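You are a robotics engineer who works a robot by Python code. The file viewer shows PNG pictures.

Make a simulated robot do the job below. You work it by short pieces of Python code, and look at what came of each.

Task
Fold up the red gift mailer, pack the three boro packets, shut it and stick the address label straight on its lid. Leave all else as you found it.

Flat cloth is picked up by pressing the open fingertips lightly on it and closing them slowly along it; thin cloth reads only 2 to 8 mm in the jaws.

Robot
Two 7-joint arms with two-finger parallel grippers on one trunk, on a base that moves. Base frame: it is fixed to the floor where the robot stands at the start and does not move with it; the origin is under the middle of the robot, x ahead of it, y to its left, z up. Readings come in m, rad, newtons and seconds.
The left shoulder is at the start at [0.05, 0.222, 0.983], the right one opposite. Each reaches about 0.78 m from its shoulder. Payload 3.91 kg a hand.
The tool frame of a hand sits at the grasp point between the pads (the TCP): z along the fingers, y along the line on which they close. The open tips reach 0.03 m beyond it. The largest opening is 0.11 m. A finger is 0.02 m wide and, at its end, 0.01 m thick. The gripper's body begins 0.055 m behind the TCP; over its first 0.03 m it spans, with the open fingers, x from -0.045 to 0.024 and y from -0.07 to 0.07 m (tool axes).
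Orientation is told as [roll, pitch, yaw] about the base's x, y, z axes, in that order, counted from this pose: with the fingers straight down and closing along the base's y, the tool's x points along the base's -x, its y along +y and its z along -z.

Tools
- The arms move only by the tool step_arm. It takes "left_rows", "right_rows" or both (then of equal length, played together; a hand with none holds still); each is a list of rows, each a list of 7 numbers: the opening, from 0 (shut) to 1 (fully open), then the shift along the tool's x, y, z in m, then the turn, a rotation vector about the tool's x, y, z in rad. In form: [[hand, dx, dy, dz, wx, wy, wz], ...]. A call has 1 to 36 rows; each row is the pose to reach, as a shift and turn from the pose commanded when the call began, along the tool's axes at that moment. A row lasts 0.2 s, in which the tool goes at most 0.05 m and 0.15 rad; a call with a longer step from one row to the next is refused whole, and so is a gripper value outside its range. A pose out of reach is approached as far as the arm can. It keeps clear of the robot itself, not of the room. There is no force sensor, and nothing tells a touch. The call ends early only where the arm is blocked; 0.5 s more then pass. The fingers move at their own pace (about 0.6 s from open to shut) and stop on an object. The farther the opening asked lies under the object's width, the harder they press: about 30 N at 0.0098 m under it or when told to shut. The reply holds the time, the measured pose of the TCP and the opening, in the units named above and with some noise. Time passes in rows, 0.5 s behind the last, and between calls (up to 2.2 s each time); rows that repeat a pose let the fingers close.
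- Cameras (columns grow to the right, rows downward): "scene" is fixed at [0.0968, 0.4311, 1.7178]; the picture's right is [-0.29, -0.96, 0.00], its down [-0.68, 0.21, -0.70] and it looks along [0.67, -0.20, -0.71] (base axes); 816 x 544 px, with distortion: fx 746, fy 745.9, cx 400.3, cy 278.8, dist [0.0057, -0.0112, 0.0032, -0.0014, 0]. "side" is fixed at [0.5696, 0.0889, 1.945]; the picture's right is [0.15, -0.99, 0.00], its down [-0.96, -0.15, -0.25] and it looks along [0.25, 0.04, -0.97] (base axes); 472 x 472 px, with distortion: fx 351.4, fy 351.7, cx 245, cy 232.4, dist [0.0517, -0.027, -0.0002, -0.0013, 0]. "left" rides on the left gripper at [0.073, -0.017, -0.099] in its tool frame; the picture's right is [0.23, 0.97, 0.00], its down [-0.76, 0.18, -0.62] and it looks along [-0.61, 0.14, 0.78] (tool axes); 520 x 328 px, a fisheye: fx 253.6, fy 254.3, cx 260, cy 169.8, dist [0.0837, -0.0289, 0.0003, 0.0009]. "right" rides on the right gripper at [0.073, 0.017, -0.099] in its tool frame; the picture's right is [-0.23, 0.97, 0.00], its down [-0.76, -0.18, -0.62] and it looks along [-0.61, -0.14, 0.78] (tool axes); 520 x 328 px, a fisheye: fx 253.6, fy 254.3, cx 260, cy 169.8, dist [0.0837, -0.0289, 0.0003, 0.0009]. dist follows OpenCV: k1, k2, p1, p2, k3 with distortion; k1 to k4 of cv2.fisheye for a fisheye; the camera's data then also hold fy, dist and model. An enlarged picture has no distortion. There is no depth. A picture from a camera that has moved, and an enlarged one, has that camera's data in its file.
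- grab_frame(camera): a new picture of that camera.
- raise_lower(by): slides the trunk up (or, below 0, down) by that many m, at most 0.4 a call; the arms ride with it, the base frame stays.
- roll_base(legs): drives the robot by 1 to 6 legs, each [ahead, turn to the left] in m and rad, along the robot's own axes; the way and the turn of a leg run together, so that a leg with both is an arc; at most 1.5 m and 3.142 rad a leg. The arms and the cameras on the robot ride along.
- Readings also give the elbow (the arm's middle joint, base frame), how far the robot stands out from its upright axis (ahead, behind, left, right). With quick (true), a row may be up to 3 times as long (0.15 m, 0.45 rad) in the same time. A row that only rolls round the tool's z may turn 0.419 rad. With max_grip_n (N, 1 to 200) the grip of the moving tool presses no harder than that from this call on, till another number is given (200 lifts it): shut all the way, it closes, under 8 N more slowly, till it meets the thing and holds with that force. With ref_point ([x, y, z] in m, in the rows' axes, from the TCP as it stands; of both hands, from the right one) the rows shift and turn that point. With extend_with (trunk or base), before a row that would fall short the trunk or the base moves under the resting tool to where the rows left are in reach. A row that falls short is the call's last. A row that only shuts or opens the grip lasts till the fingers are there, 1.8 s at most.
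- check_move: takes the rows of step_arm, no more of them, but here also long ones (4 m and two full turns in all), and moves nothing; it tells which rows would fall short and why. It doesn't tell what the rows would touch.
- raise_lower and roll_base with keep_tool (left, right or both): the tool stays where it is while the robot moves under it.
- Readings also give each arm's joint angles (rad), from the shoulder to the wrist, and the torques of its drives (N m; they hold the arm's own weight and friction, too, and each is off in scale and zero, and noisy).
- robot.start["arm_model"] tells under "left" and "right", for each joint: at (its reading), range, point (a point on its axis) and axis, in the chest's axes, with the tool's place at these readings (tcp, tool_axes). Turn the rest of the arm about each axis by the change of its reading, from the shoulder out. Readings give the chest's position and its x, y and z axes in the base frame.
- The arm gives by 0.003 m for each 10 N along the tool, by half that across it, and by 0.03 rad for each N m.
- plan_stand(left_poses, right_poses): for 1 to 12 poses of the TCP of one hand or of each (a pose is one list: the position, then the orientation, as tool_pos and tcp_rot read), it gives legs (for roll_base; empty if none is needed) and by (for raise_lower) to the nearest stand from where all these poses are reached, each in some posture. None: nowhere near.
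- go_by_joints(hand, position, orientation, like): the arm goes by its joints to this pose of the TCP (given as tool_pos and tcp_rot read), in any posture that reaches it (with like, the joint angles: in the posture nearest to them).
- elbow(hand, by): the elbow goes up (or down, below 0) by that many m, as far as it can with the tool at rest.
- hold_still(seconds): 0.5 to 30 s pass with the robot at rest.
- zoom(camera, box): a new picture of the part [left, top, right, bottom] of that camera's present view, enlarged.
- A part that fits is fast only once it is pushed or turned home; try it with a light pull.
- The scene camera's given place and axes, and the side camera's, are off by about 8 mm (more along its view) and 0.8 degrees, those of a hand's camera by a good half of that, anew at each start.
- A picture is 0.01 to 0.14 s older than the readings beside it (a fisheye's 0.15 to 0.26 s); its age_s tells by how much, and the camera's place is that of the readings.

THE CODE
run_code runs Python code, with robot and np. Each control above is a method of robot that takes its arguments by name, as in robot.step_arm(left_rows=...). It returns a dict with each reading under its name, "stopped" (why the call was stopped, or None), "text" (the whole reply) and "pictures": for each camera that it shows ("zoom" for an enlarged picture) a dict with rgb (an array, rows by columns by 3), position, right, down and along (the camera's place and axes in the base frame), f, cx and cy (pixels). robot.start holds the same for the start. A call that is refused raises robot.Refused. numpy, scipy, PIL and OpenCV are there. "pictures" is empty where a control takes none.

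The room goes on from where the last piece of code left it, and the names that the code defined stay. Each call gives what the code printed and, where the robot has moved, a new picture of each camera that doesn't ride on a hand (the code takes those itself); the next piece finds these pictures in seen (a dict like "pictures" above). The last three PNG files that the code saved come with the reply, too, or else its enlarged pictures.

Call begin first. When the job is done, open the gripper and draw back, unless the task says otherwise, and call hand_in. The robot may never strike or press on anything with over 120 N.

Request:
begin()

```text
The code runs in /workdir/runs/start0.
time: 0.0
left_tool_pos: [0.4639, 0.307, 0.8747]
left_tcp_rot: [0.0, 0.001, 0.001]
left_width: 0.1101
left_joint angles: [1.316, 0.908, -0.934, 1.632, 1.428, -2.011, 0.641]
left_joint torques: [12.98, 0.96, 7.59, 0.64, 0.02, 0.0, 0.06]
left_elbow: [0.2413, 0.4468, 0.944]
right_tool_pos: [0.2713, -0.3527, 0.8855]
right_tcp_rot: [0.001, 0.001, 0.0]
right_width: 0.1099
right_joint angles: [0.583, 1.787, -0.298, 2.316, -1.237, 1.66, -2.475]
right_joint torques: [4.19, 4.85, 3.93, -1.55, 0.01, -0.01, -0.08]
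right_elbow: [0.0338, -0.514, 1.0438]
trunk travel left (down, up): [-0.225, 0.257]
robot x, y, heading: [0.0006, -0.0008, -0.005]
stands out: [0.512, 0.293, 0.519, 0.583]
chest position: [0.0006, -0.0009, 0.9836]
chest axes: [[1.0, 0.0, 0.0], [0.0, 1.0, 0.0], [0.0, 0.0, 1.0]]
at 0 s; pictures: scene, side
```

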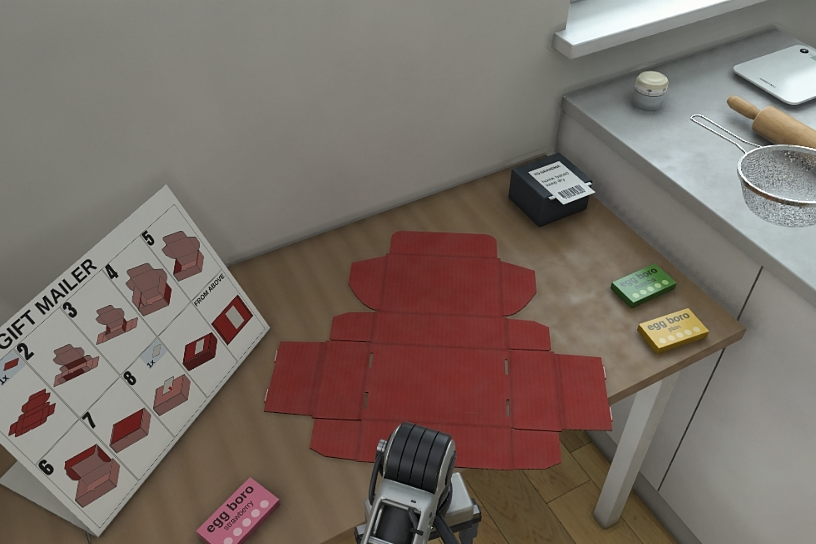

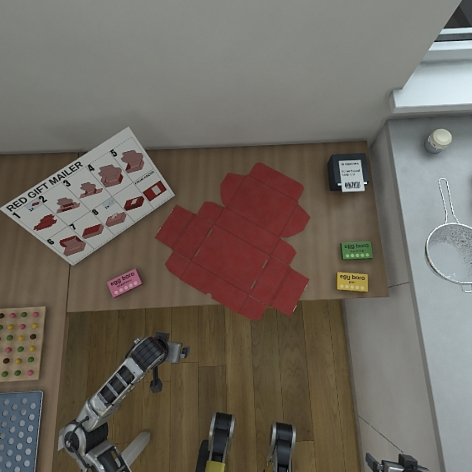

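```python
import json
for k,v in robot.start.items():
    if k!='pictures': print(k, v)
print(robot.start['pictures'].keys())
for k,p in robot.start['pictures'].items():
    print(k,{a:b for a,b in p.items() if a!='rgb'})
from PIL import Image
def save(p,name,scale=1):
    im=Image.fromarray(p['rgb'])
    if scale!=1: im=im.resize((int(im.width*scale),int(im.height*scale)),Image.LANCZOS)
    im.save(name)
r=robot.zoom(camera='scene',box=[0,170,290,544]); save(r['pictures']['zoom'],'a.png')
print(r['pictures']['zoom']['rgb'].shape)
r=robot.zoom(camera='side',box=[0,110,180,280]); save(r['pictures']['zoom'],'b.png')
r=robot.zoom(camera='scene',box=[250,210,630,490]); save(r['pictures']['zoom'],'c.png')
```

```text
stopped None
text time: 0.0
left_tool_pos: [0.4639, 0.307, 0.8747]
left_tcp_rot: [0.0, 0.001, 0.001]
left_width: 0.1101
left_joint angles: [1.316, 0.908, -0.934, 1.632, 1.428, -2.011, 0.641]
left_joint torques: [12.98, 0.96, 7.59, 0.64, 0.02, 0.0, 0.06]
left_elbow: [0.2413, 0.4468, 0.944]
right_tool_pos: [0.2713, -0.3527, 0.8855]
right_tcp_rot: [0.001, 0.001, 0.0]
right_width: 0.1099
right_joint angles: [0.583, 1.787, -0.298, 2.316, -1.237, 1.66, -2.475]
right_joint torques: [4.19, 4.85, 3.93, -1.55, 0.01, -0.01, -0.08]
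right_elbow: [0.0338, -0.514, 1.0438]
trunk travel left (down, up): [-0.225, 0.257]
robot x, y, heading: [0.0006, -0.0008, -0.005]
stands out: [0.512, 0.293, 0.519, 0.583]
chest position: [0.0006, -0.0009, 0.9836]
chest axes: [[1.0, 0.0, 0.0], [0.0, 1.0, 0.0], [0.0, 0.0, 1.0]]
time 0.0
left_tool_pos [0.4639, 0.307, 0.8747]
left_tcp_rot [0.0, 0.001, 0.001]
left_width 0.1101
left_joint angles [1.316, 0.908, -0.934, 1.632, 1.428, -2.011, 0.641]
left_joint torques [12.98, 0.96, 7.59, 0.64, 0.02, 0.0, 0.06]
left_elbow [0.2413, 0.4468, 0.944]
right_tool_pos [0.2713, -0.3527, 0.8855]
right_tcp_rot [0.001, 0.001, 0.0]
right_width 0.1099
right_joint angles [0.583, 1.787, -0.298, 2.316, -1.237, 1.66, -2.475]
right_joint torques [4.19, 4.85, 3.93, -1.55, 0.01, -0.01, -0.08]
right_elbow [0.0338, -0.514, 1.0438]
trunk travel left (down, up) [-0.225, 0.257]
robot x, y, heading [0.0006, -0.0008, -0.005]
stands out [0.512, 0.293, 0.519, 0.583]
chest position [0.0006, -0.0009, 0.9836]
chest axes [[1.0, 0.0, 0.0], [0.0, 1.0, 0.0], [0.0, 0.0, 1.0]]
arm_model {'left': {'at': [1.31633, 0.90827, -0.93323, 1.63171, 1.42768, -2.0101, 0.64141], 'range': [[-1.15192, 2.96706], [-0.40143, 2.56563], [-2.56563, 2.56563], [0.03491, 2.51327], [-2.86234, 2.86234], [-2.00713, 2.00713], [-3.00197, 3.00197]], 'point': [[0.05, 0.1578, 0.0], [0.05, 0.2222, 0.0], [0.1032, 0.2926, -0.0138], [0.2424, 0.447, -0.0378], [0.3221, 0.4122, -0.0012], [0.4642, 0.3062, 0.0821], [0.4641, 0.3062, 0.0271]], 'axis': [[0.0, -1.0, 0.0], [0.2518, 0.0, 0.9678], [-0.5953, -0.7884, 0.1549], [0.2518, -0.3661, -0.8958], [-0.7254, 0.5414, -0.4252], [-0.5981, -0.8014, 0.0001], [0.0001, 0.0, 1.0]], 'slides': [False, False, False, False, False, False, False], 'tcp': [0.4641, 0.3062, -0.1079], 'tool_axes': [[-1.0, -0.0002, 0.0001], [-0.0002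, 1.0, 0.0], [-0.0001, 0.0, -1.0]]}, 'right': {'at': [0.58259, 1.78792, -0.29793, 2.31535, -1.23674, 1.65981, -2.47558], 'range': [[-1.15192, 2.96706], [-0.40143, 2.56563], [-2.56563, 2.56563], [0.03491, 2.51327], [-2.86234, 2.86234], [-2.00713, 2.00713], [-3.00197, 3.00197]], 'point': [[0.05, -0.1578, 0.0], [0.05, -0.2222, 0.0], [0.0394, -0.3094, 0.0161], [0.0339, -0.5141, 0.0593], [0.1173, -0.4726, 0.074], [0.2707, -0.3522, 0.0914], [0.2707, -0.3522, 0.0364]], 'axis': [[0.0, -1.0, 0.0], [-0.8351, 0.0, -0.5501], [-0.1185, -0.9765, 0.1799], [-0.2685, 0.2059, 0.941], [0.7833, 0.6152, 0.0889], [-0.6177, 0.7865, 0.0], [0.0, 0.0001, -1.0]], 'slides': [False, False, False, False, False, False, False], 'tcp': [0.2707, -0.3522, -0.0986], 'tool_axes': [[-1.0, 0.0003, 0.0], [0.0003, 1.0, 0.0001], [0.0, 0.0001, -1.0]]}}
dict_keys(['scene', 'right', 'left', 'side'])
scene {'position': array([0.0968, 0.4311, 1.7178]), 'right': array([-0.2914, -0.9566,  0.    ]), 'down': array([-0.6798,  0.2071, -0.7035]), 'along': array([ 0.673 , -0.205 , -0.7107]), 'f': 746.0, 'cx': 400.3, 'cy': 278.8, 'fy': 745.9, 'dist': array([ 0.0057, -0.0112,  0.0032, -0.0014,  0.    ]), 'model': 'radial', 'age_s': 0.036}
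right {'position': array([ 0.1965, -0.3353,  0.9819]), 'right': array([ 0.2268,  0.974 , -0.001 ]), 'down': array([ 0.7616, -0.1768,  0.6234]), 'along': array([ 0.607 , -0.1422, -0.782 ]), 'f': 253.6, 'cx': 260.0, 'cy': 169.8, 'fy': 254.3, 'dist': array([ 0.0837, -0.0289,  0.0003,  0.0009]), 'model': 'fisheye', 'age_s': 0.199}
left {'position': array([0.3911, 0.2886, 0.9744]), 'right': array([-2.262e-01,  9.741e-01, -6.000e-04]), 'down': array([0.7621, 0.1774, 0.6227]), 'along': array([ 0.6067,  0.1404, -0.7825]), 'f': 253.6, 'cx': 260.0, 'cy': 169.8, 'fy': 254.3, 'dist': array([ 0.0837, -0.0289,  0.0003,  0.0009]), 'model': 'fisheye', 'age_s': 0.222}
side {'position': array([0.5696, 0.0889, 1.945 ]), 'right': array([ 0.1513, -0.9885,  0.    ]), 'down': array([-0.9576, -0.1466, -0.2479]), 'along': array([ 0.2451,  0.0375, -0.9688]), 'f': 351.4, 'cx': 245.0, 'cy': 232.4, 'fy': 351.7, 'dist': array([ 0.0517, -0.027 , -0.0002, -0.0013,  0.    ]), 'model': 'radial', 'age_s': 0.041}
(542, 816, 3)
at 0 s; pictures: a.png, b.png, c.png
```

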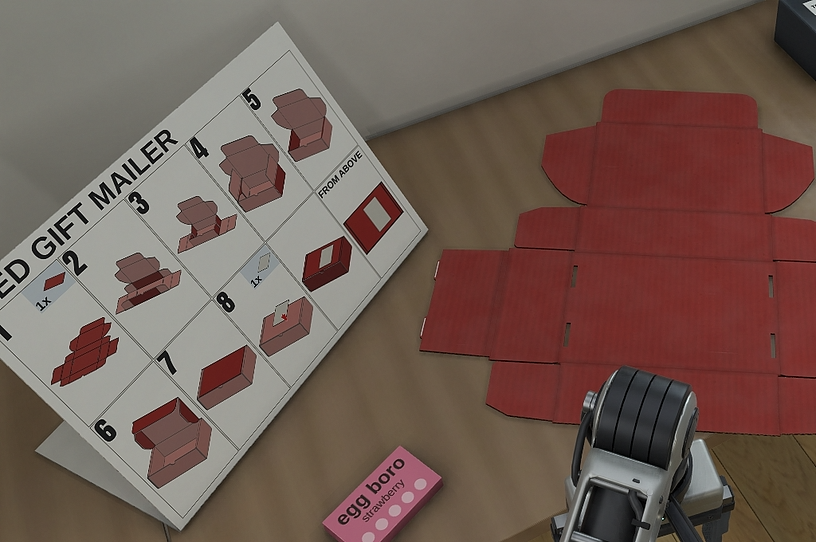

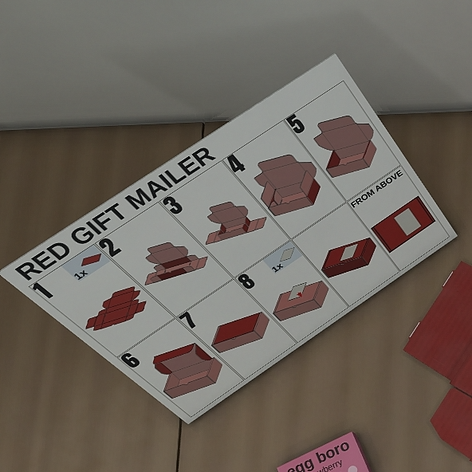

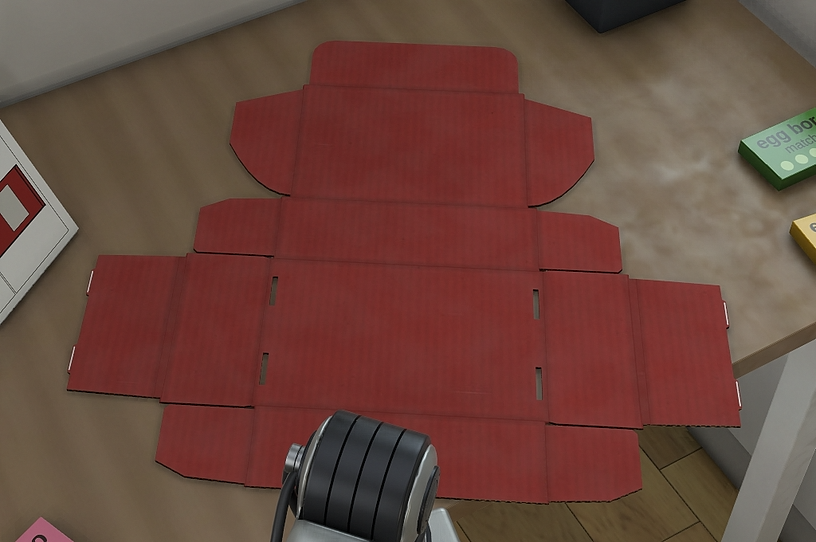

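```python
def Z(cam,box,name=None):
    r=robot.zoom(camera=cam,box=box); p=r['pictures']['zoom']
    if name: save(p,name)
    return p
Z('scene',[0,310,150,440],'a.png')
Z('scene',[85,215,225,350],'b.png')
Z('scene',[50,385,195,515],'c.png')
```

```text
at 0 s; pictures: a.png, b.png, c.png
```

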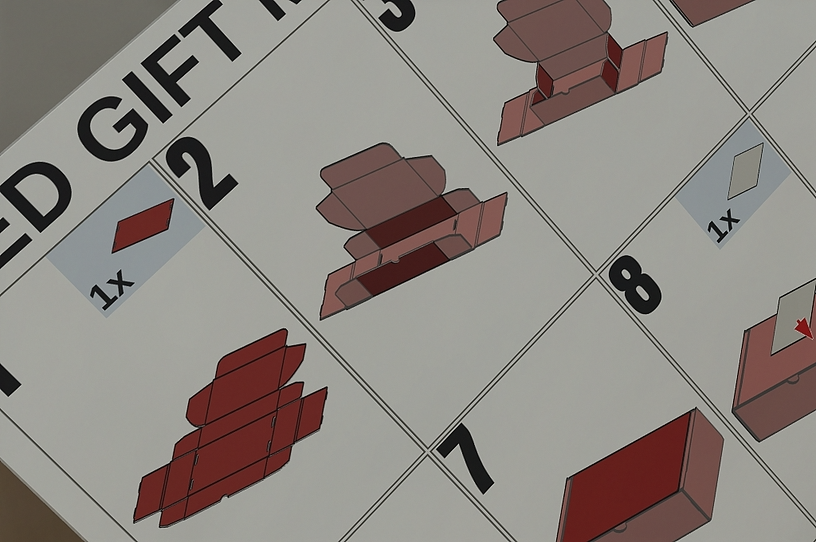

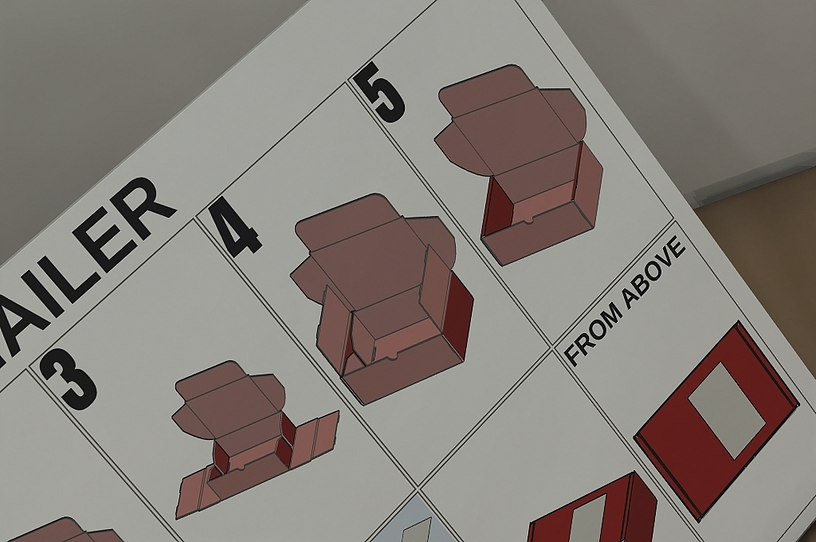

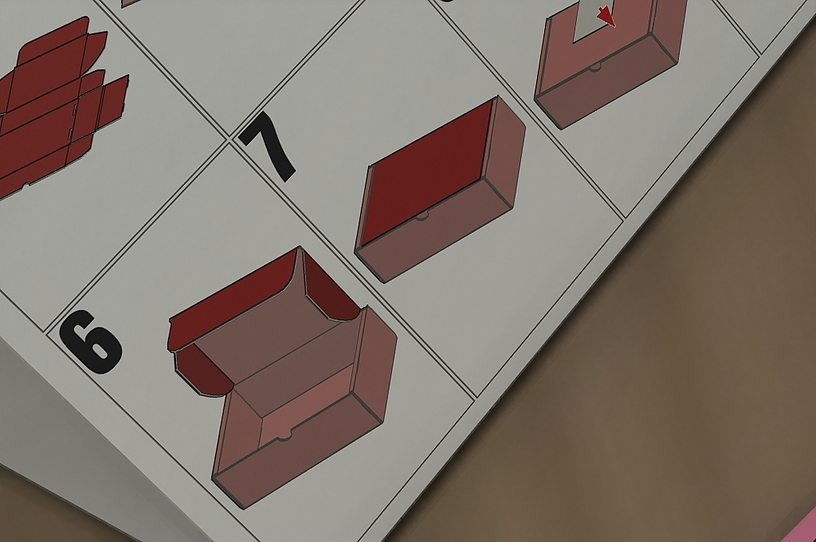

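```python
Z('scene',[135,275,275,420],'a.png')
Z('scene',[490,140,620,235],'b.png')
Z('side',[310,140,390,220],'c.png')
```

```text
at 0 s; pictures: a.png, b.png, c.png
```

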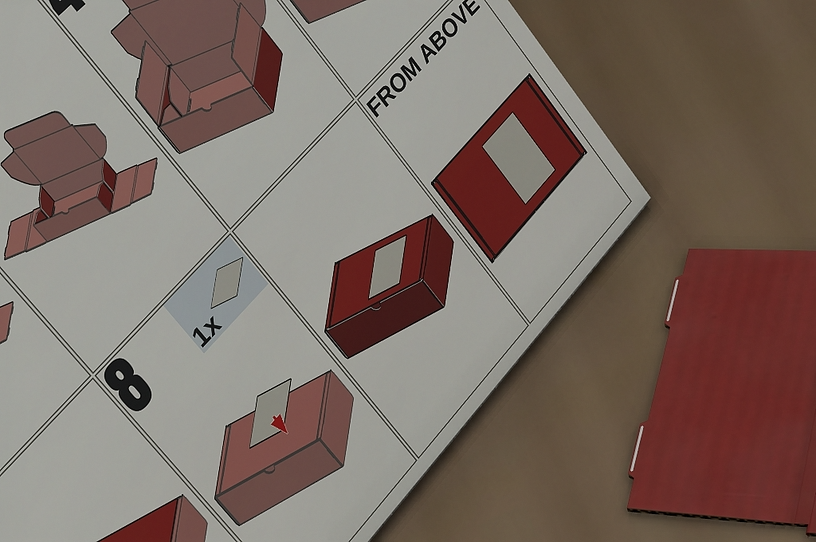

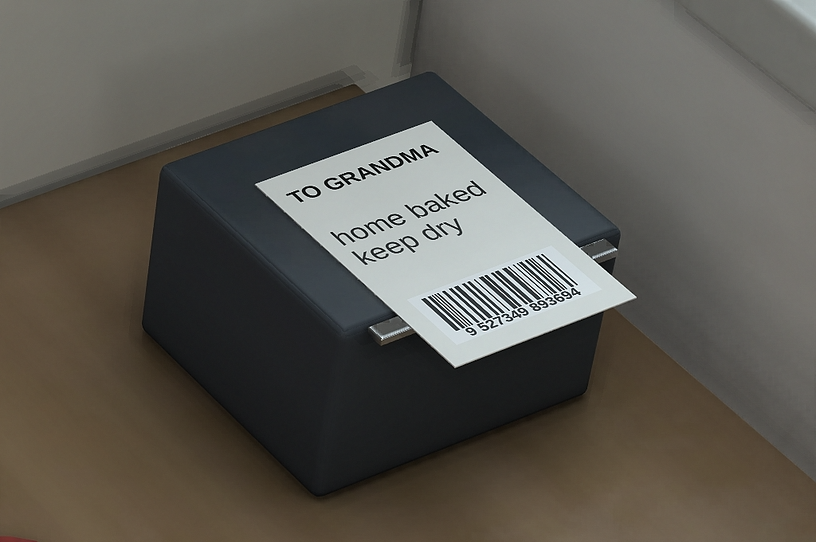

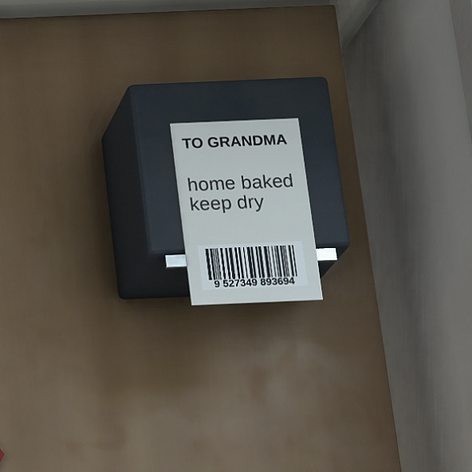

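```python
import cv2
from scipy.spatial.transform import Rotation as Rot
from PIL import ImageDraw
np.set_printoptions(precision=4,suppress=True,linewidth=150)
def camR(p): return np.array([p['right'],p['down'],p['along']]).T
def Kof(p): return np.array([[p['f'],0,p['cx']],[0,p.get('fy',p['f']),p['cy']],[0,0,1.]])
def ray(p,uv):
    uv=np.array(uv,float).reshape(-1,1,2)
    d=p.get('dist',None)
    if d is None: n=cv2.undistortPoints(uv,Kof(p),np.zeros(5))
    elif p.get('model')=='fisheye': n=cv2.fisheye.undistortPoints(uv,Kof(p),np.array(d,float))
    else: n=cv2.undistortPoints(uv,Kof(p),np.array(d,float))
    n=n.reshape(-1,2); v=np.c_[n,np.ones(len(n))]@camR(p).T
    v/=np.linalg.norm(v,axis=1,keepdims=True)
    return v
def proj(p,X):
    X=np.array(X,float).reshape(-1,3); c=(X-p['position'])@camR(p)
    d=p.get('dist',None)
    if d is None: u,_=cv2.projectPoints(c,np.zeros(3),np.zeros(3),Kof(p),np.zeros(5))
    elif p.get('model')=='fisheye': u,_=cv2.fisheye.projectPoints(c.reshape(-1,1,3),np.zeros(3),np.zeros(3),Kof(p),np.array(d,float))
    else: u,_=cv2.projectPoints(c,np.zeros(3),np.zeros(3),Kof(p),np.array(d,float))
    return u.reshape(-1,2)
def onz(p,uv,z):
    v=ray(p,uv); t=(z-p['position'][2])/v[:,2]
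    return p['position']+v*t[:,None]
def tri(*obs):
    A=np.zeros((3,3));b=np.zeros(3);rs=[]
    for p,uv in obs:
        v=ray(p,uv)[0];M=np.eye(3)-np.outer(v,v);A+=M;b+=M@p['position'];rs.append((M,p['position']))
    X=np.linalg.solve(A,b)
    return X,[round(float(np.linalg.norm(M@(X-o))),4) for M,o in rs]
zs=Z('side',[145,150,325,330],'a.png')
zc=Z('scene',[250,210,630,490],'b.png')
print({a:b for a,b in zs.items() if a!='rgb'})
print({a:b for a,b in zc.items() if a!='rgb'})
save(zs,'a.png',2)
```

```text
{'position': array([0.5696, 0.0889, 1.945 ]), 'right': array([ 0.1513, -0.9885,  0.    ]), 'down': array([-0.9576, -0.1466, -0.2479]), 'along': array([ 0.2451,  0.0375, -0.9688]), 'f': 925.1, 'cx': 261.7, 'cy': 216.0, 'age_s': 0.041}
{'position': array([0.0968, 0.4311, 1.7178]), 'right': array([-0.2914, -0.9566,  0.    ]), 'down': array([-0.6798,  0.2071, -0.7035]), 'along': array([ 0.673 , -0.205 , -0.7107]), 'f': 1445.1, 'cx': 330.6, 'cy': 133.8, 'age_s': 0.036}
at 0 s; pictures: b.png, a.png
```

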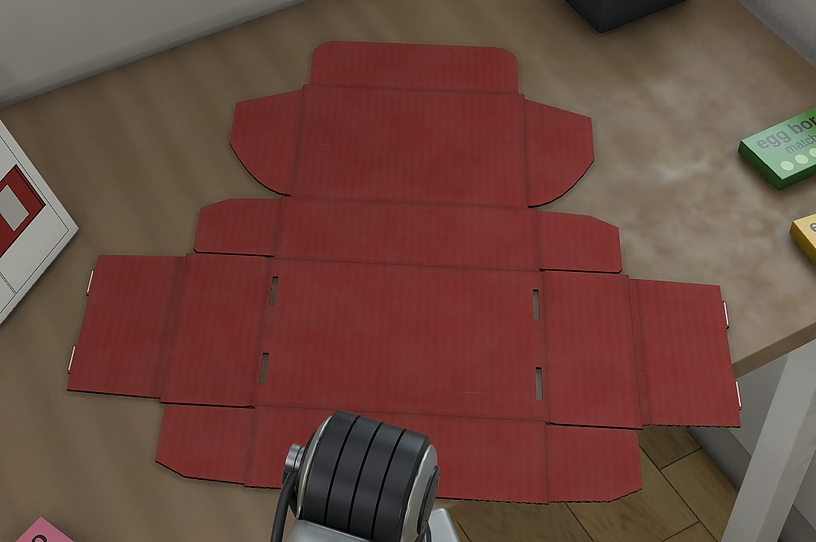

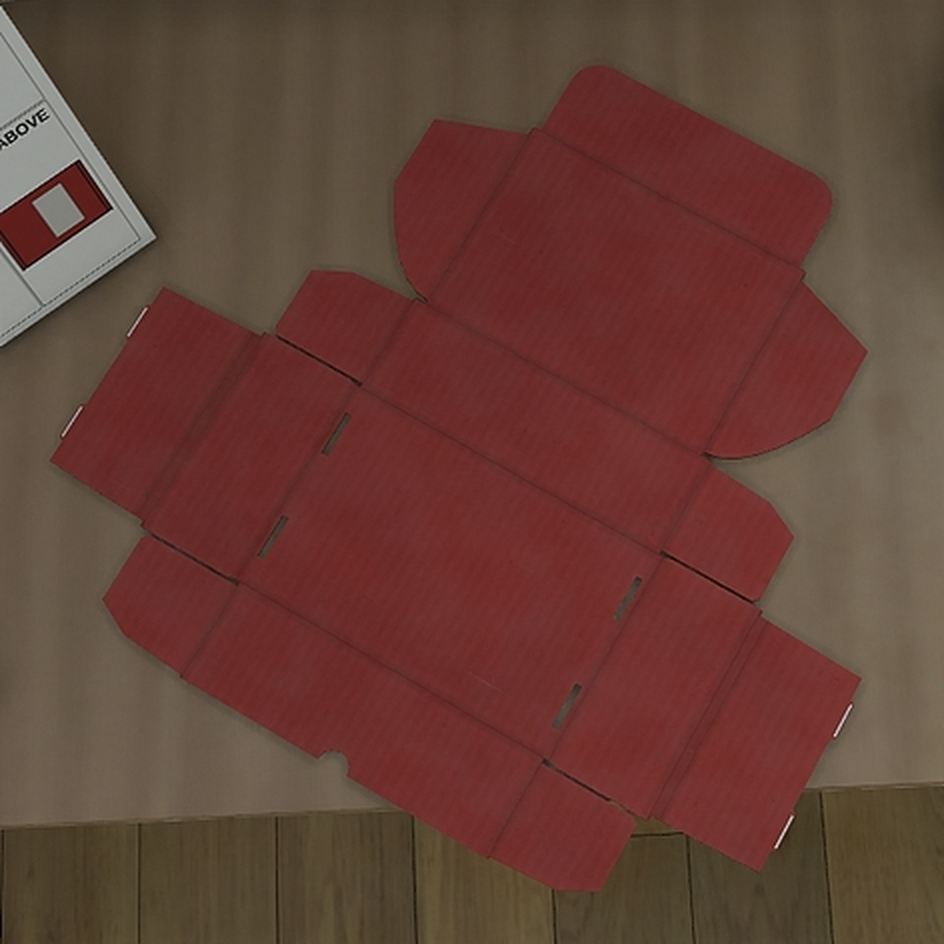

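```python
pairs={'Lin_back':((163,288),(99,255)),'Lin_front':((51,461),(67,390)),'Rin_back':((861,679),(720,286)),'Rin_front':((759,871),(740,427)),
'lidL':((436,120),(237,102)),'lidR':((867,352),(591,118)),'baseBL':((361,384),(274,257)),'baseBR':((663,553),(541,269)),'baseFL':((239,582),(254,407)),'baseFR':((544,762),(548,423)),
'lidFL':((532,128),(304,85)),'lidFR':((805,273),(524,94))}
for k,(a,b) in pairs.items():
    print(k,*tri((zs,np.array(a)/2),(zc,b)))
for c in ['left','right']:
    p=robot.grab_frame(camera=c)['pictures'][c]; save(p,c+'.png',1.5)
```

```text
Lin_back [0.9335 0.3904 0.7486] [0.0031, 0.0031]
Lin_front [0.8042 0.4409 0.7449] [0.0031, 0.0031]
Rin_back [ 0.7395 -0.1065  0.7561] [0.0033, 0.0033]
Rin_front [ 0.6105 -0.0568  0.7527] [0.0035, 0.0035]
lidL [1.0834 0.2273 0.7492] [0.0024, 0.0024]
lidR [ 0.9589 -0.0869  0.7546] [0.0027, 0.0027]
baseBL [0.8868 0.2452 0.7488] [0.0033, 0.0033]
baseBR [0.8024 0.0301 0.754 ] [0.0029, 0.0029]
baseFL [0.7425 0.3012 0.7479] [0.0031, 0.0031]
baseFR [0.6567 0.0863 0.7548] [0.0037, 0.0037]
lidFL [1.0867 0.1597 0.7505] [0.003, 0.003]
lidFR [ 1.0087 -0.0393  0.7538] [0.0025, 0.0025]
at 0 s; pictures: left.png, right.png
```

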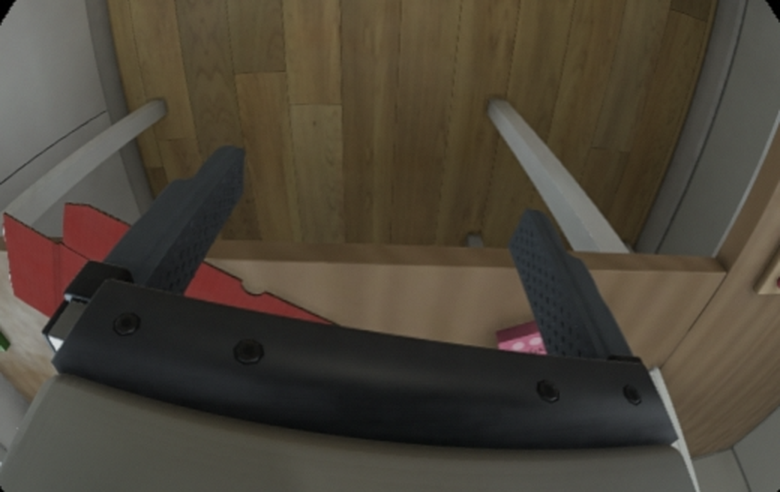

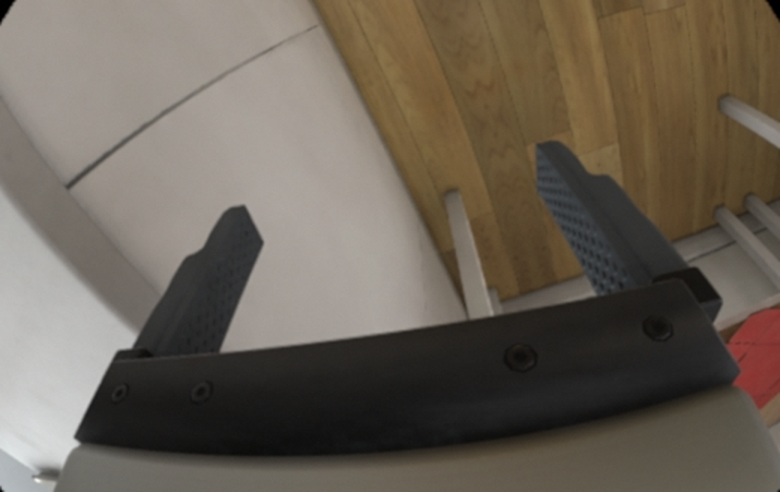

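```python
def ortho(p,c,ex,w,h,z,res=0.001):
    # view from above; picture up = ex (unit xy), centre c
    ex=np.array([ex[0],ex[1],0.]);ex/=np.linalg.norm(ex); ey=np.cross([0,0,1],ex)
    W=int(w/res);H=int(h/res)
    jj,ii=np.meshgrid(np.arange(W),np.arange(H))
    X=np.array([c[0],c[1],z])+(H/2-ii)[...,None]*res*ex+(W/2-jj)[...,None]*res*ey
    uv=proj(p,X.reshape(-1,3)).reshape(H,W,2).astype(np.float32)
    return cv2.remap(p['rgb'],uv[...,0],uv[...,1],cv2.INTER_CUBIC)
def grid(im,res,step=0.05,off=(0,0)):
    im=Image.fromarray(im);d=ImageDraw.Draw(im,'RGBA');W,H=im.size
    for k in range(-60,60):
        x=W/2-(k*step-off[1])/res; y=H/2-(k*step-off[0])/res
        if 0<=x<W: d.line([x,0,x,H],fill=(0,255,255,70)); d.text((x+2,2),'%.2f'%(k*step),fill=(255,255,0,255))
        if 0<=y<H: d.line([0,y,W,y],fill=(0,255,255,70)); d.text((2,y+2),'%.2f'%(k*step),fill=(255,255,0,255))
    return im
sd=robot.grab_frame(camera='side')['pictures']['side']
grid(ortho(sd,(0.6,0.1),(1,0),2.0,1.6,0.752,0.002),0.002,0.1,(0.6,0.1)).save('a.png')
B=onz(zs,np.array([(361,384),(663,553),(239,582),(544,762)])/2,0.752)
c=B.mean(0); ey=(B[0]-B[1]+B[2]-B[3]); ey/=np.linalg.norm(ey); ex=np.cross(ey,[0,0,1]); print(c,ex,np.degrees(np.arctan2(ex[1],ex[0])))
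grid(ortho(zs,c+ex*0.08,ex,0.6,0.52,0.752,0.0005),0.0005,0.05,(0.08,0)).save('b.png')
```

```text
[0.7737 0.1681 0.752 ] [ 0.9313 -0.3643  0.    ] -21.361571600793546
at 0 s; pictures: a.png, b.png
```

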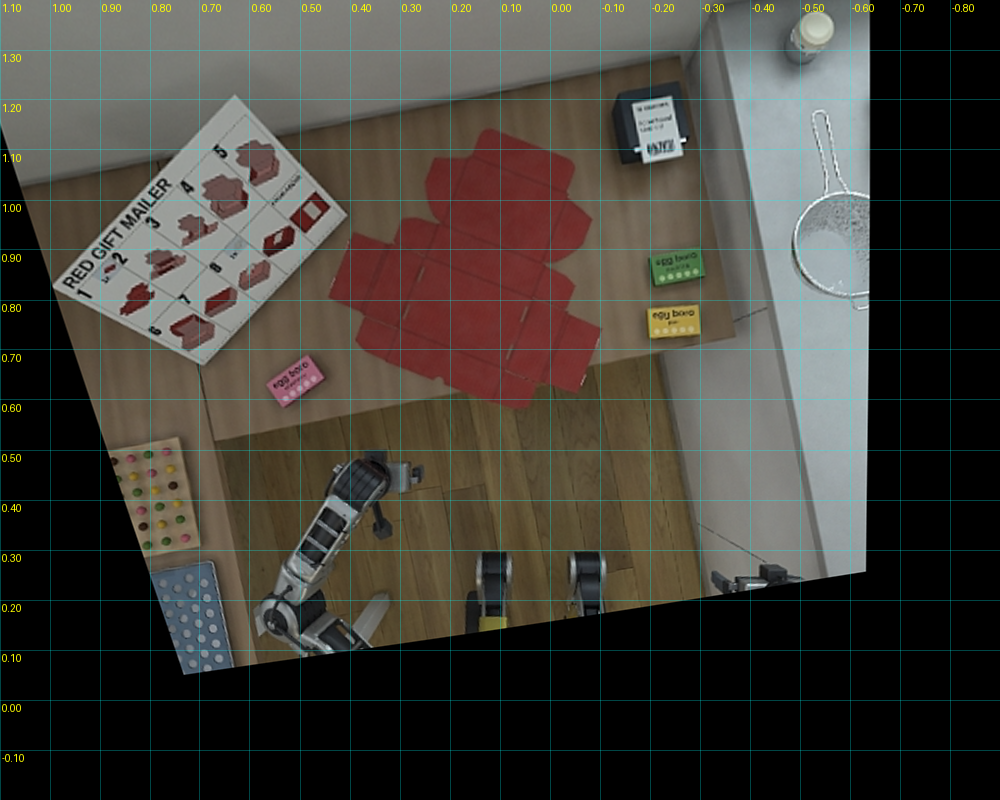

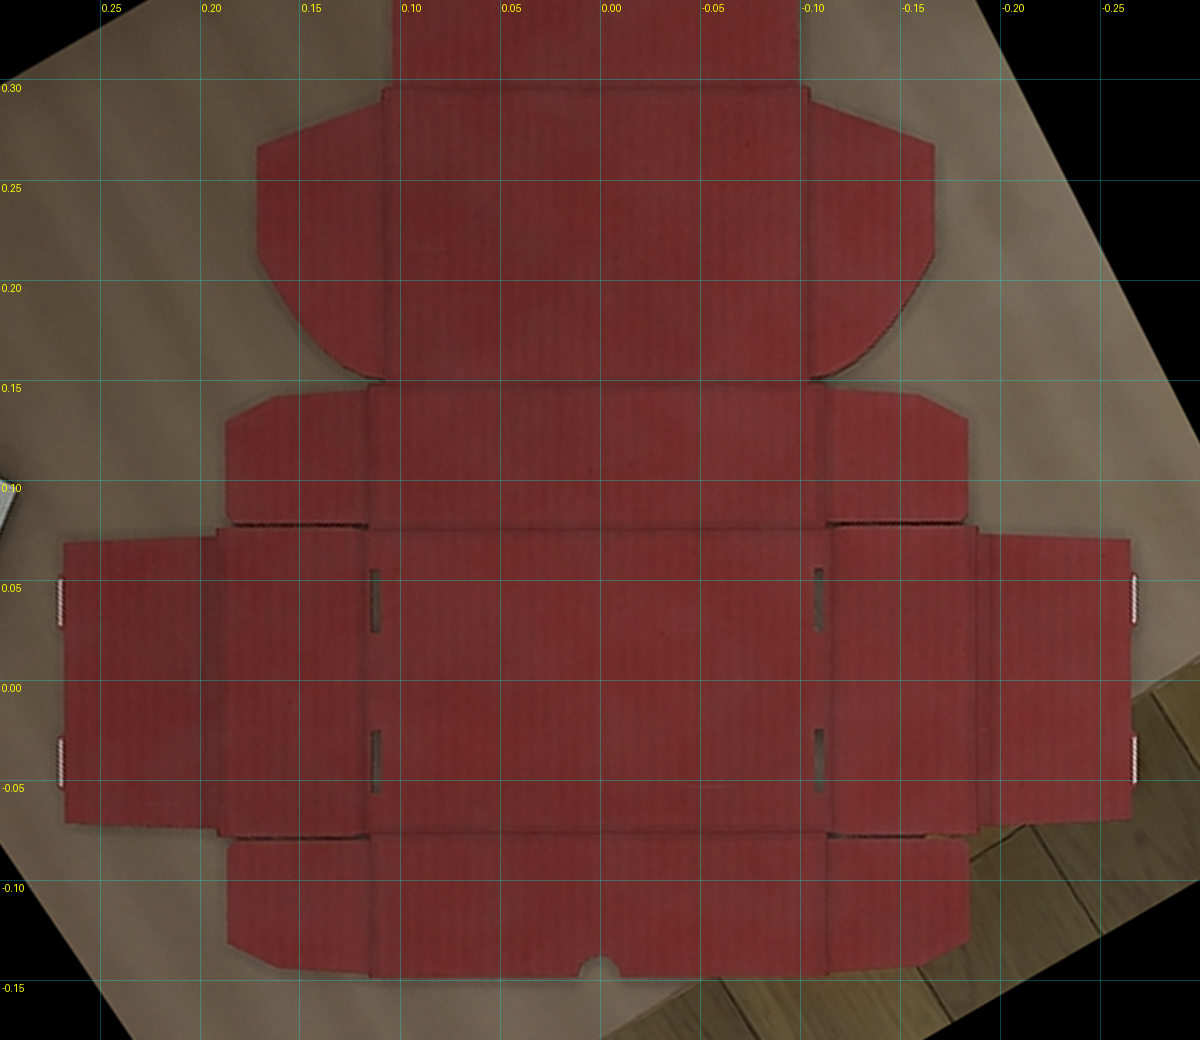

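```python
import time
R0=np.diag([-1.,1,-1])
def rpy2R(r): return Rot.from_euler('xyz',r).as_matrix()@R0
def R2rpy(R): return Rot.from_matrix(R@R0.T).as_euler('xyz')
last=dict(robot.start)
def meas(h,r=None):
    r=r or last
    return np.array(r[h+'_tool_pos']),rpy2R(r[h+'_tcp_rot'])
cmd={};grip={'left':1.0,'right':1.0}
def upd(r):
    global last
    if 'left_tool_pos' in r: last=r
    return r
def sync(hs=('left','right')):
    for h in hs: cmd[h]=meas(h)
sync()
r=robot.grab_frame(camera='side'); print([k for k in r.keys()])
Z('scene',[255,330,391,420],'a.png')
Z('scene',[490,345,626,435],'b.png')
Z('scene',[335,220,545,340],'c.png')
```

```text
['stopped', 'text', 'taken', 'pictures']
at 0 s; pictures: a.png, b.png, c.png
```

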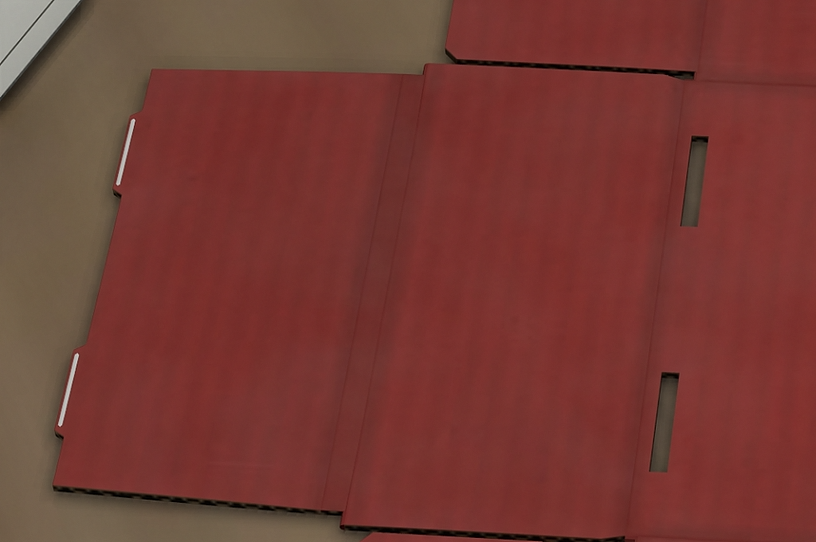

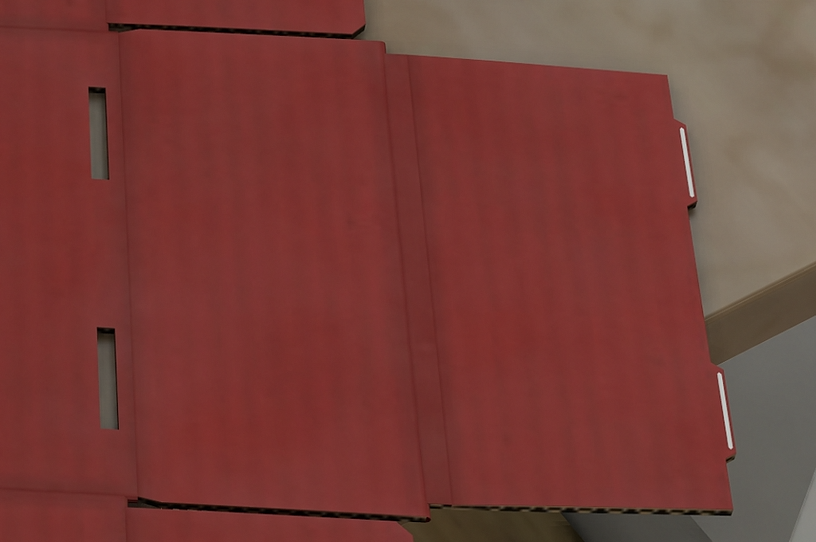

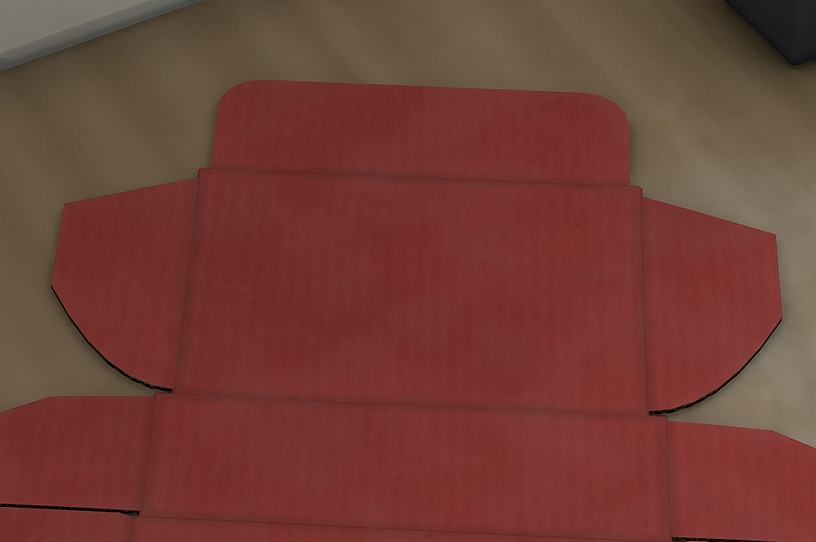

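```python
H=('left','right')
def rv(R): return Rot.from_matrix(R).as_rotvec()
def rot(axis,deg):
    a=np.array(axis,float);return Rot.from_rotvec(a/np.linalg.norm(a)*np.radians(deg)).as_matrix()
def interp(a,b,t):
    return (a[0]+(b[0]-a[0])*t, a[1]@Rot.from_rotvec(rv(a[1].T@b[1])*t).as_matrix(), b[2])
def densify(wps,ds=0.02,da=0.1):
    # wps: dict hand-> list of (p,R,g); equal lengths
    hs=list(wps);cur={h:(*cmd[h],grip[h]) for h in hs};out={h:[] for h in hs}
    for i in range(len(wps[hs[0]])):
        n=1;tg={}
        for h in hs:
            w=wps[h][i]
            if w is None: w=cur[h]
            w=(np.array(w[0],float) if w[0] is not None else cur[h][0], w[1] if w[1] is not None else cur[h][1], w[2] if len(w)>2 and w[2] is not None else cur[h][2]);tg[h]=w
            n=max(n,int(np.ceil(np.linalg.norm(w[0]-cur[h][0])/ds-1e-6)),int(np.ceil(np.linalg.norm(rv(cur[h][1].T@w[1]))/da-1e-6)))
        for h in hs:
            out[h]+=[interp(cur[h],tg[h],(k+1)/n) for k in range(n)];cur[h]=tg[h]
    return out
def torows(c,ps):
    return [[float(np.clip(g,0,1)),*map(float,c[1].T@(p-c[0])),*map(float,rv(c[1].T@R))] for p,R,g in ps]
def err(h):
    p,R=meas(h);return (p-cmd[h][0])*1000, np.degrees(rv(R@cmd[h][1].T))
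def report(hs=H):
    for h in hs:
        e,a=err(h);print(h,'p',meas(h)[0],'err mm',e.round(1),'deg',a.round(1),'w',last[h+'_width'],'q',np.round(last[h+'_joint angles'],2))
class Stop(Exception): pass
def play(d,quiet=False,**kw):
    hs=list(d);N=len(d[hs[0]]);i=0
    while i<N:
        j=min(N,i+36)
        for k in range(i,j):
            if any(np.linalg.norm(rv(cmd[h][1].T@d[h][k][1]))>2.8 for h in hs): j=k;break
        r=upd(robot.step_arm(**{h+'_rows':torows(cmd[h],d[h][i:j]) for h in hs},**kw))
        for h in hs: cmd[h]=d[h][j-1][:2];grip[h]=d[h][j-1][2]
        extra=[l for l in r['text'].split('\n') if not any(l.startswith(s) for s in ('time','left_','right_','trunk travel','robot x','stands out','chest'))]
        if extra and not quiet: print(extra)
        if r['stopped']:
            print('STOPPED',r['stopped']);report(hs);sync(hs);raise Stop(r['stopped'])
        i=j
    if not quiet: report(hs)
    return r
def move(left=None,right=None,ds=0.025,da=0.12,**kw):
    w={h:v for h,v in (('left',left),('right',right)) if v is not None}
    n=max(len(v) for v in w.values())
    w={h:list(v)+[None]*(n-len(v)) for h,v in w.items()}
    return play(densify(w,ds,da),**kw)
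def check(left=None,right=None):
    w={h:v for h,v in (('left',left),('right',right)) if v is not None}
    d=densify(w,10,2.5)
    r=robot.check_move(**{h+'_rows':torows(cmd[h],d[h]) for h in w})
    print(r['text']);return r
# table frame
TH=0.194;T0=np.array([0.622,0.15,0.75]);TR=rot([0,0,1],np.degrees(TH))
def T(a,b,z=0): return T0+TR@np.array([a,b,z])
def toT(p): return (np.array(p)-T0)@TR
def ori(zdir,xdir):
    z=np.array(zdir,float);z/=np.linalg.norm(z);x=np.array(xdir,float);x-=z*(x@z);x/=np.linalg.norm(x)
    return np.array([x,np.cross(z,x),z]).T
r=upd(robot.raise_lower(by=0.10));print(r['text']);sync()
move(left=[((0.33,0.25,0.98),R0,0.)],right=[((0.33,-0.25,0.98),R0,0.)])
```

```text
time: 1.8
left_tool_pos: [0.4635, 0.3057, 0.9744]
left_tcp_rot: [0.0, 0.001, 0.001]
left_width: 0.1101
left_joint angles: [1.321, 0.908, -0.935, 1.63, 1.431, -2.014, 0.642]
left_joint torques: [13.43, 1.19, 8.02, 1.05, 0.13, -0.03, 0.04]
left_elbow: [0.2395, 0.4463, 1.0452]
right_tool_pos: [0.2706, -0.3527, 0.9837]
right_tcp_rot: [0.001, 0.001, 0.0]
right_width: 0.1099
right_joint angles: [0.585, 1.785, -0.29, 2.313, -1.232, 1.67, -2.475]
right_joint torques: [4.65, 4.64, 4.02, -1.76, 0.08, 0.04, -0.07]
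right_elbow: [0.033, -0.5145, 1.1375]
trunk travel left (down, up): [-0.325, 0.157]
robot x, y, heading: [0.0006, -0.0008, -0.005]
stands out: [0.512, 0.293, 0.519, 0.583]
chest position: [-0.0001, -0.0007, 1.0807]
chest axes: [[1.0, 0.0, 0.0], [0.0, 1.0, 0.0], [0.0, 0.0, 1.0]]
["left joints allow a turn about the tool's z of: [4.014, -1.92]", "right joints allow a turn about the tool's z of: [5.411, -0.698]"]
left p [0.3295 0.2509 0.9792] err mm [-0.5  0.9 -0.8] deg [ 0.1 -0.2  0.1] w 0.0 q [ 1.47  1.14 -1.12  2.23  1.76 -1.88  1.11]
right p [ 0.33   -0.2495  0.9824] err mm [0.  0.5 2.4] deg [-0.1  0.2  0. ] w 0.0 q [-0.39  2.24  0.53  2.22 -1.04  1.25 -2.27]
at 4 s; pictures: scene, side
```

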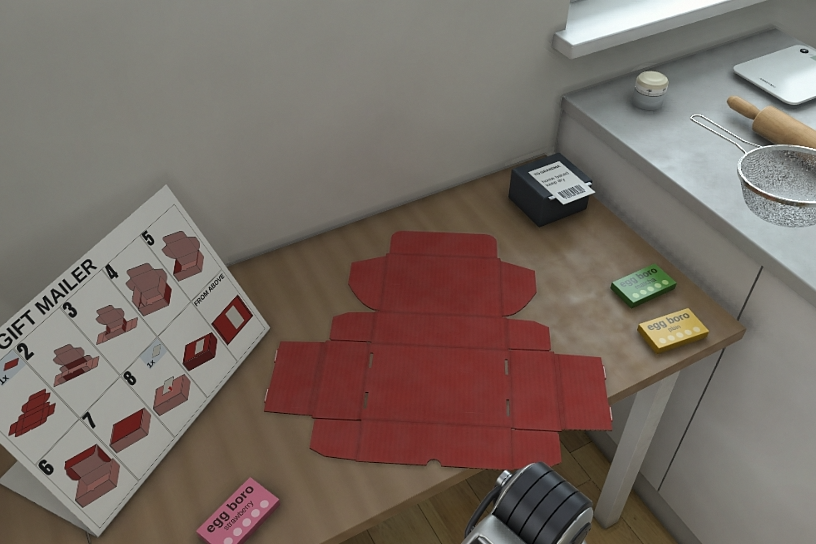

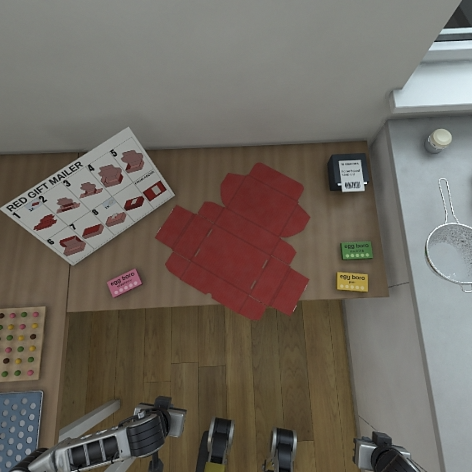

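```python
AM=robot.start['arm_model']
def fk(h,q,chest=None,full=False):
    m=AM[h];R=np.eye(3);t=np.zeros(3);pts=[];axs=[]
    for i in range(7):
        a=np.array(m['axis'][i]);a=a/np.linalg.norm(a);p=np.array(m['point'][i])
        pts.append(R@p+t);axs.append(R@a)
        Ri=Rot.from_rotvec(a*(q[i]-m['at'][i])).as_matrix()
        t=R@(p-Ri@p)+t;R=R@Ri
    p=R@np.array(m['tcp'])+t;Rt=R@np.array(m['tool_axes']).T
    cp,cR=chest or (np.array(last['chest position']),np.array(last['chest axes']).T)
    if full: return cp+cR@p,cR@Rt,cp+np.array(pts)@cR.T,np.array(axs)@cR.T
    return cp+cR@p,cR@Rt
r=upd(robot.roll_base(legs=[[0,0.17],[0.24,0],[0,0.03]]));print(r['text'])
P={h:[] for h in H}
for i in range(6):
    upd(robot.hold_still(seconds=0.5))
    for h in H: P[h].append(np.r_[last[h+'_tool_pos'],last[h+'_tcp_rot'],fk(h,last[h+'_joint angles'])[0]])
for h in H: print(h,np.mean(P[h],0),np.std(P[h],0))
```

```text
time: 6.5
left_tool_pos: [0.5097, 0.3511, 0.9796]
left_tcp_rot: [0.002, -0.003, 0.201]
left_width: 0.0
left_joint angles: [1.471, 1.141, -1.119, 2.229, 1.761, -1.881, 1.107]
left_joint torques: [8.7, 0.28, 7.11, -0.86, 0.0, 0.15, 0.03]
left_elbow: [0.3261, 0.5559, 1.0776]
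right_tool_pos: [0.6093, -0.1381, 0.9839]
right_tcp_rot: [-0.001, 0.003, 0.201]
right_width: 0.0
right_joint angles: [-0.389, 2.244, 0.527, 2.22, -1.038, 1.246, -2.276]
right_joint torques: [7.91, 3.71, 3.62, -2.49, 0.0, -0.01, -0.06]
right_elbow: [0.4608, -0.3735, 1.2563]
trunk travel left (down, up): [-0.325, 0.157]
robot x, y, heading: [0.2371, 0.0425, 0.201]
stands out: [0.379, 0.293, 0.552, 0.522]
chest position: [0.2363, 0.0404, 1.0824]
chest axes: [[0.9801, 0.1985, 0.0001], [-0.1985, 0.9801, -0.0003], [-0.0002, 0.0003, 1.0]]
left [ 0.5116  0.3515  0.98    0.004  -0.003   0.199   0.5096  0.3506  0.9791] [0. 0. 0. 0. 0. 0. 0. 0. 0.]
right [ 0.6108 -0.1385  0.9827 -0.001   0.0025  0.199   0.609  -0.139   0.9826] [0.0008 0.0004 0.0001 0.     0.0005 0.     0.0001 0.     0.0003]
at 10 s; pictures: scene, side
```

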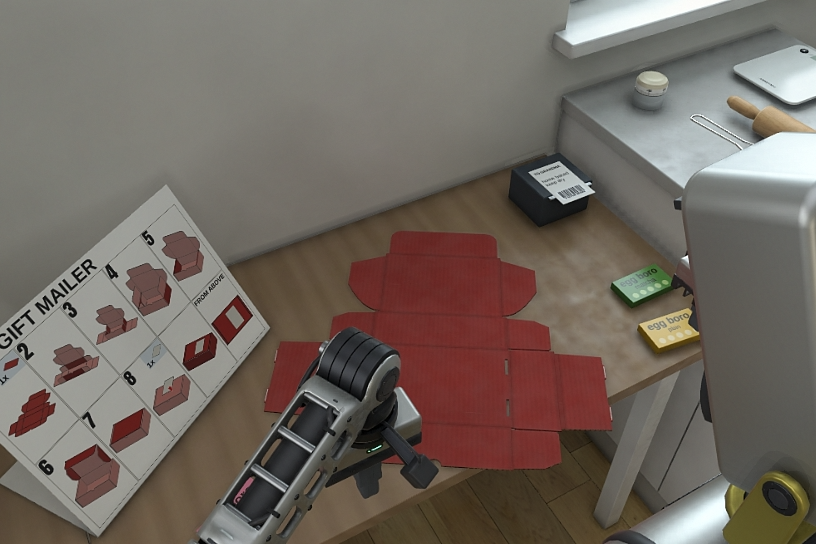

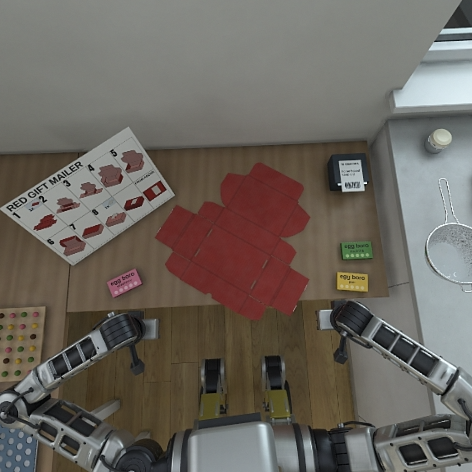

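```python
sync()
def TO(zdir,xdir): return TR@ori(zdir,xdir)
cams={k:{a:b for a,b in robot.start['pictures'][k].items() if a!='rgb'} for k in ('scene','side')}
def zoomat(cam,X,size,name=None):
    uv=proj(cams[cam],X)[0];d=np.linalg.norm(np.array(X)-cams[cam]['position']);hw=size/2*cams[cam]['f']/d
    W,Hh=(816,544) if cam=='scene' else (472,472);hh=hw*Hh/W
    hw=min(hw,W/2);hh=min(hh,Hh/2)
    u=np.clip(uv[0],hw,W-hw);v=np.clip(uv[1],hh,Hh-hh)
    return Z(cam,[float(u-hw),float(v-hh),float(u+hw),float(v+hh)],name)
Rr=TO([0.5,0.8,-0.3],[0,0,1])
check(right=[(T(0.1,-0.1,0.15),Rr)])
check(right=[(T(0.1,-0.1,0.15),TO([0.5,0.8,-0.3],[0,0,-1]))])
```

```text
right hand would fall short: row 1 (row 1: joint 1, 7 at its end (1 is at the shoulder); short by 0.013 m and 0.122 rad; another posture of the arm reaches the last pose; with extend_with the robot looks for a place from which the rows are in reach)
right hand would fall short: row 1 (row 1: joint 1, 5 at its end (1 is at the shoulder); short by 0.049 m and 0.279 rad; another posture of the arm reaches the last pose; with extend_with the robot looks for a place from which the rows are in reach)
at 10 s; pictures: scene, side
```

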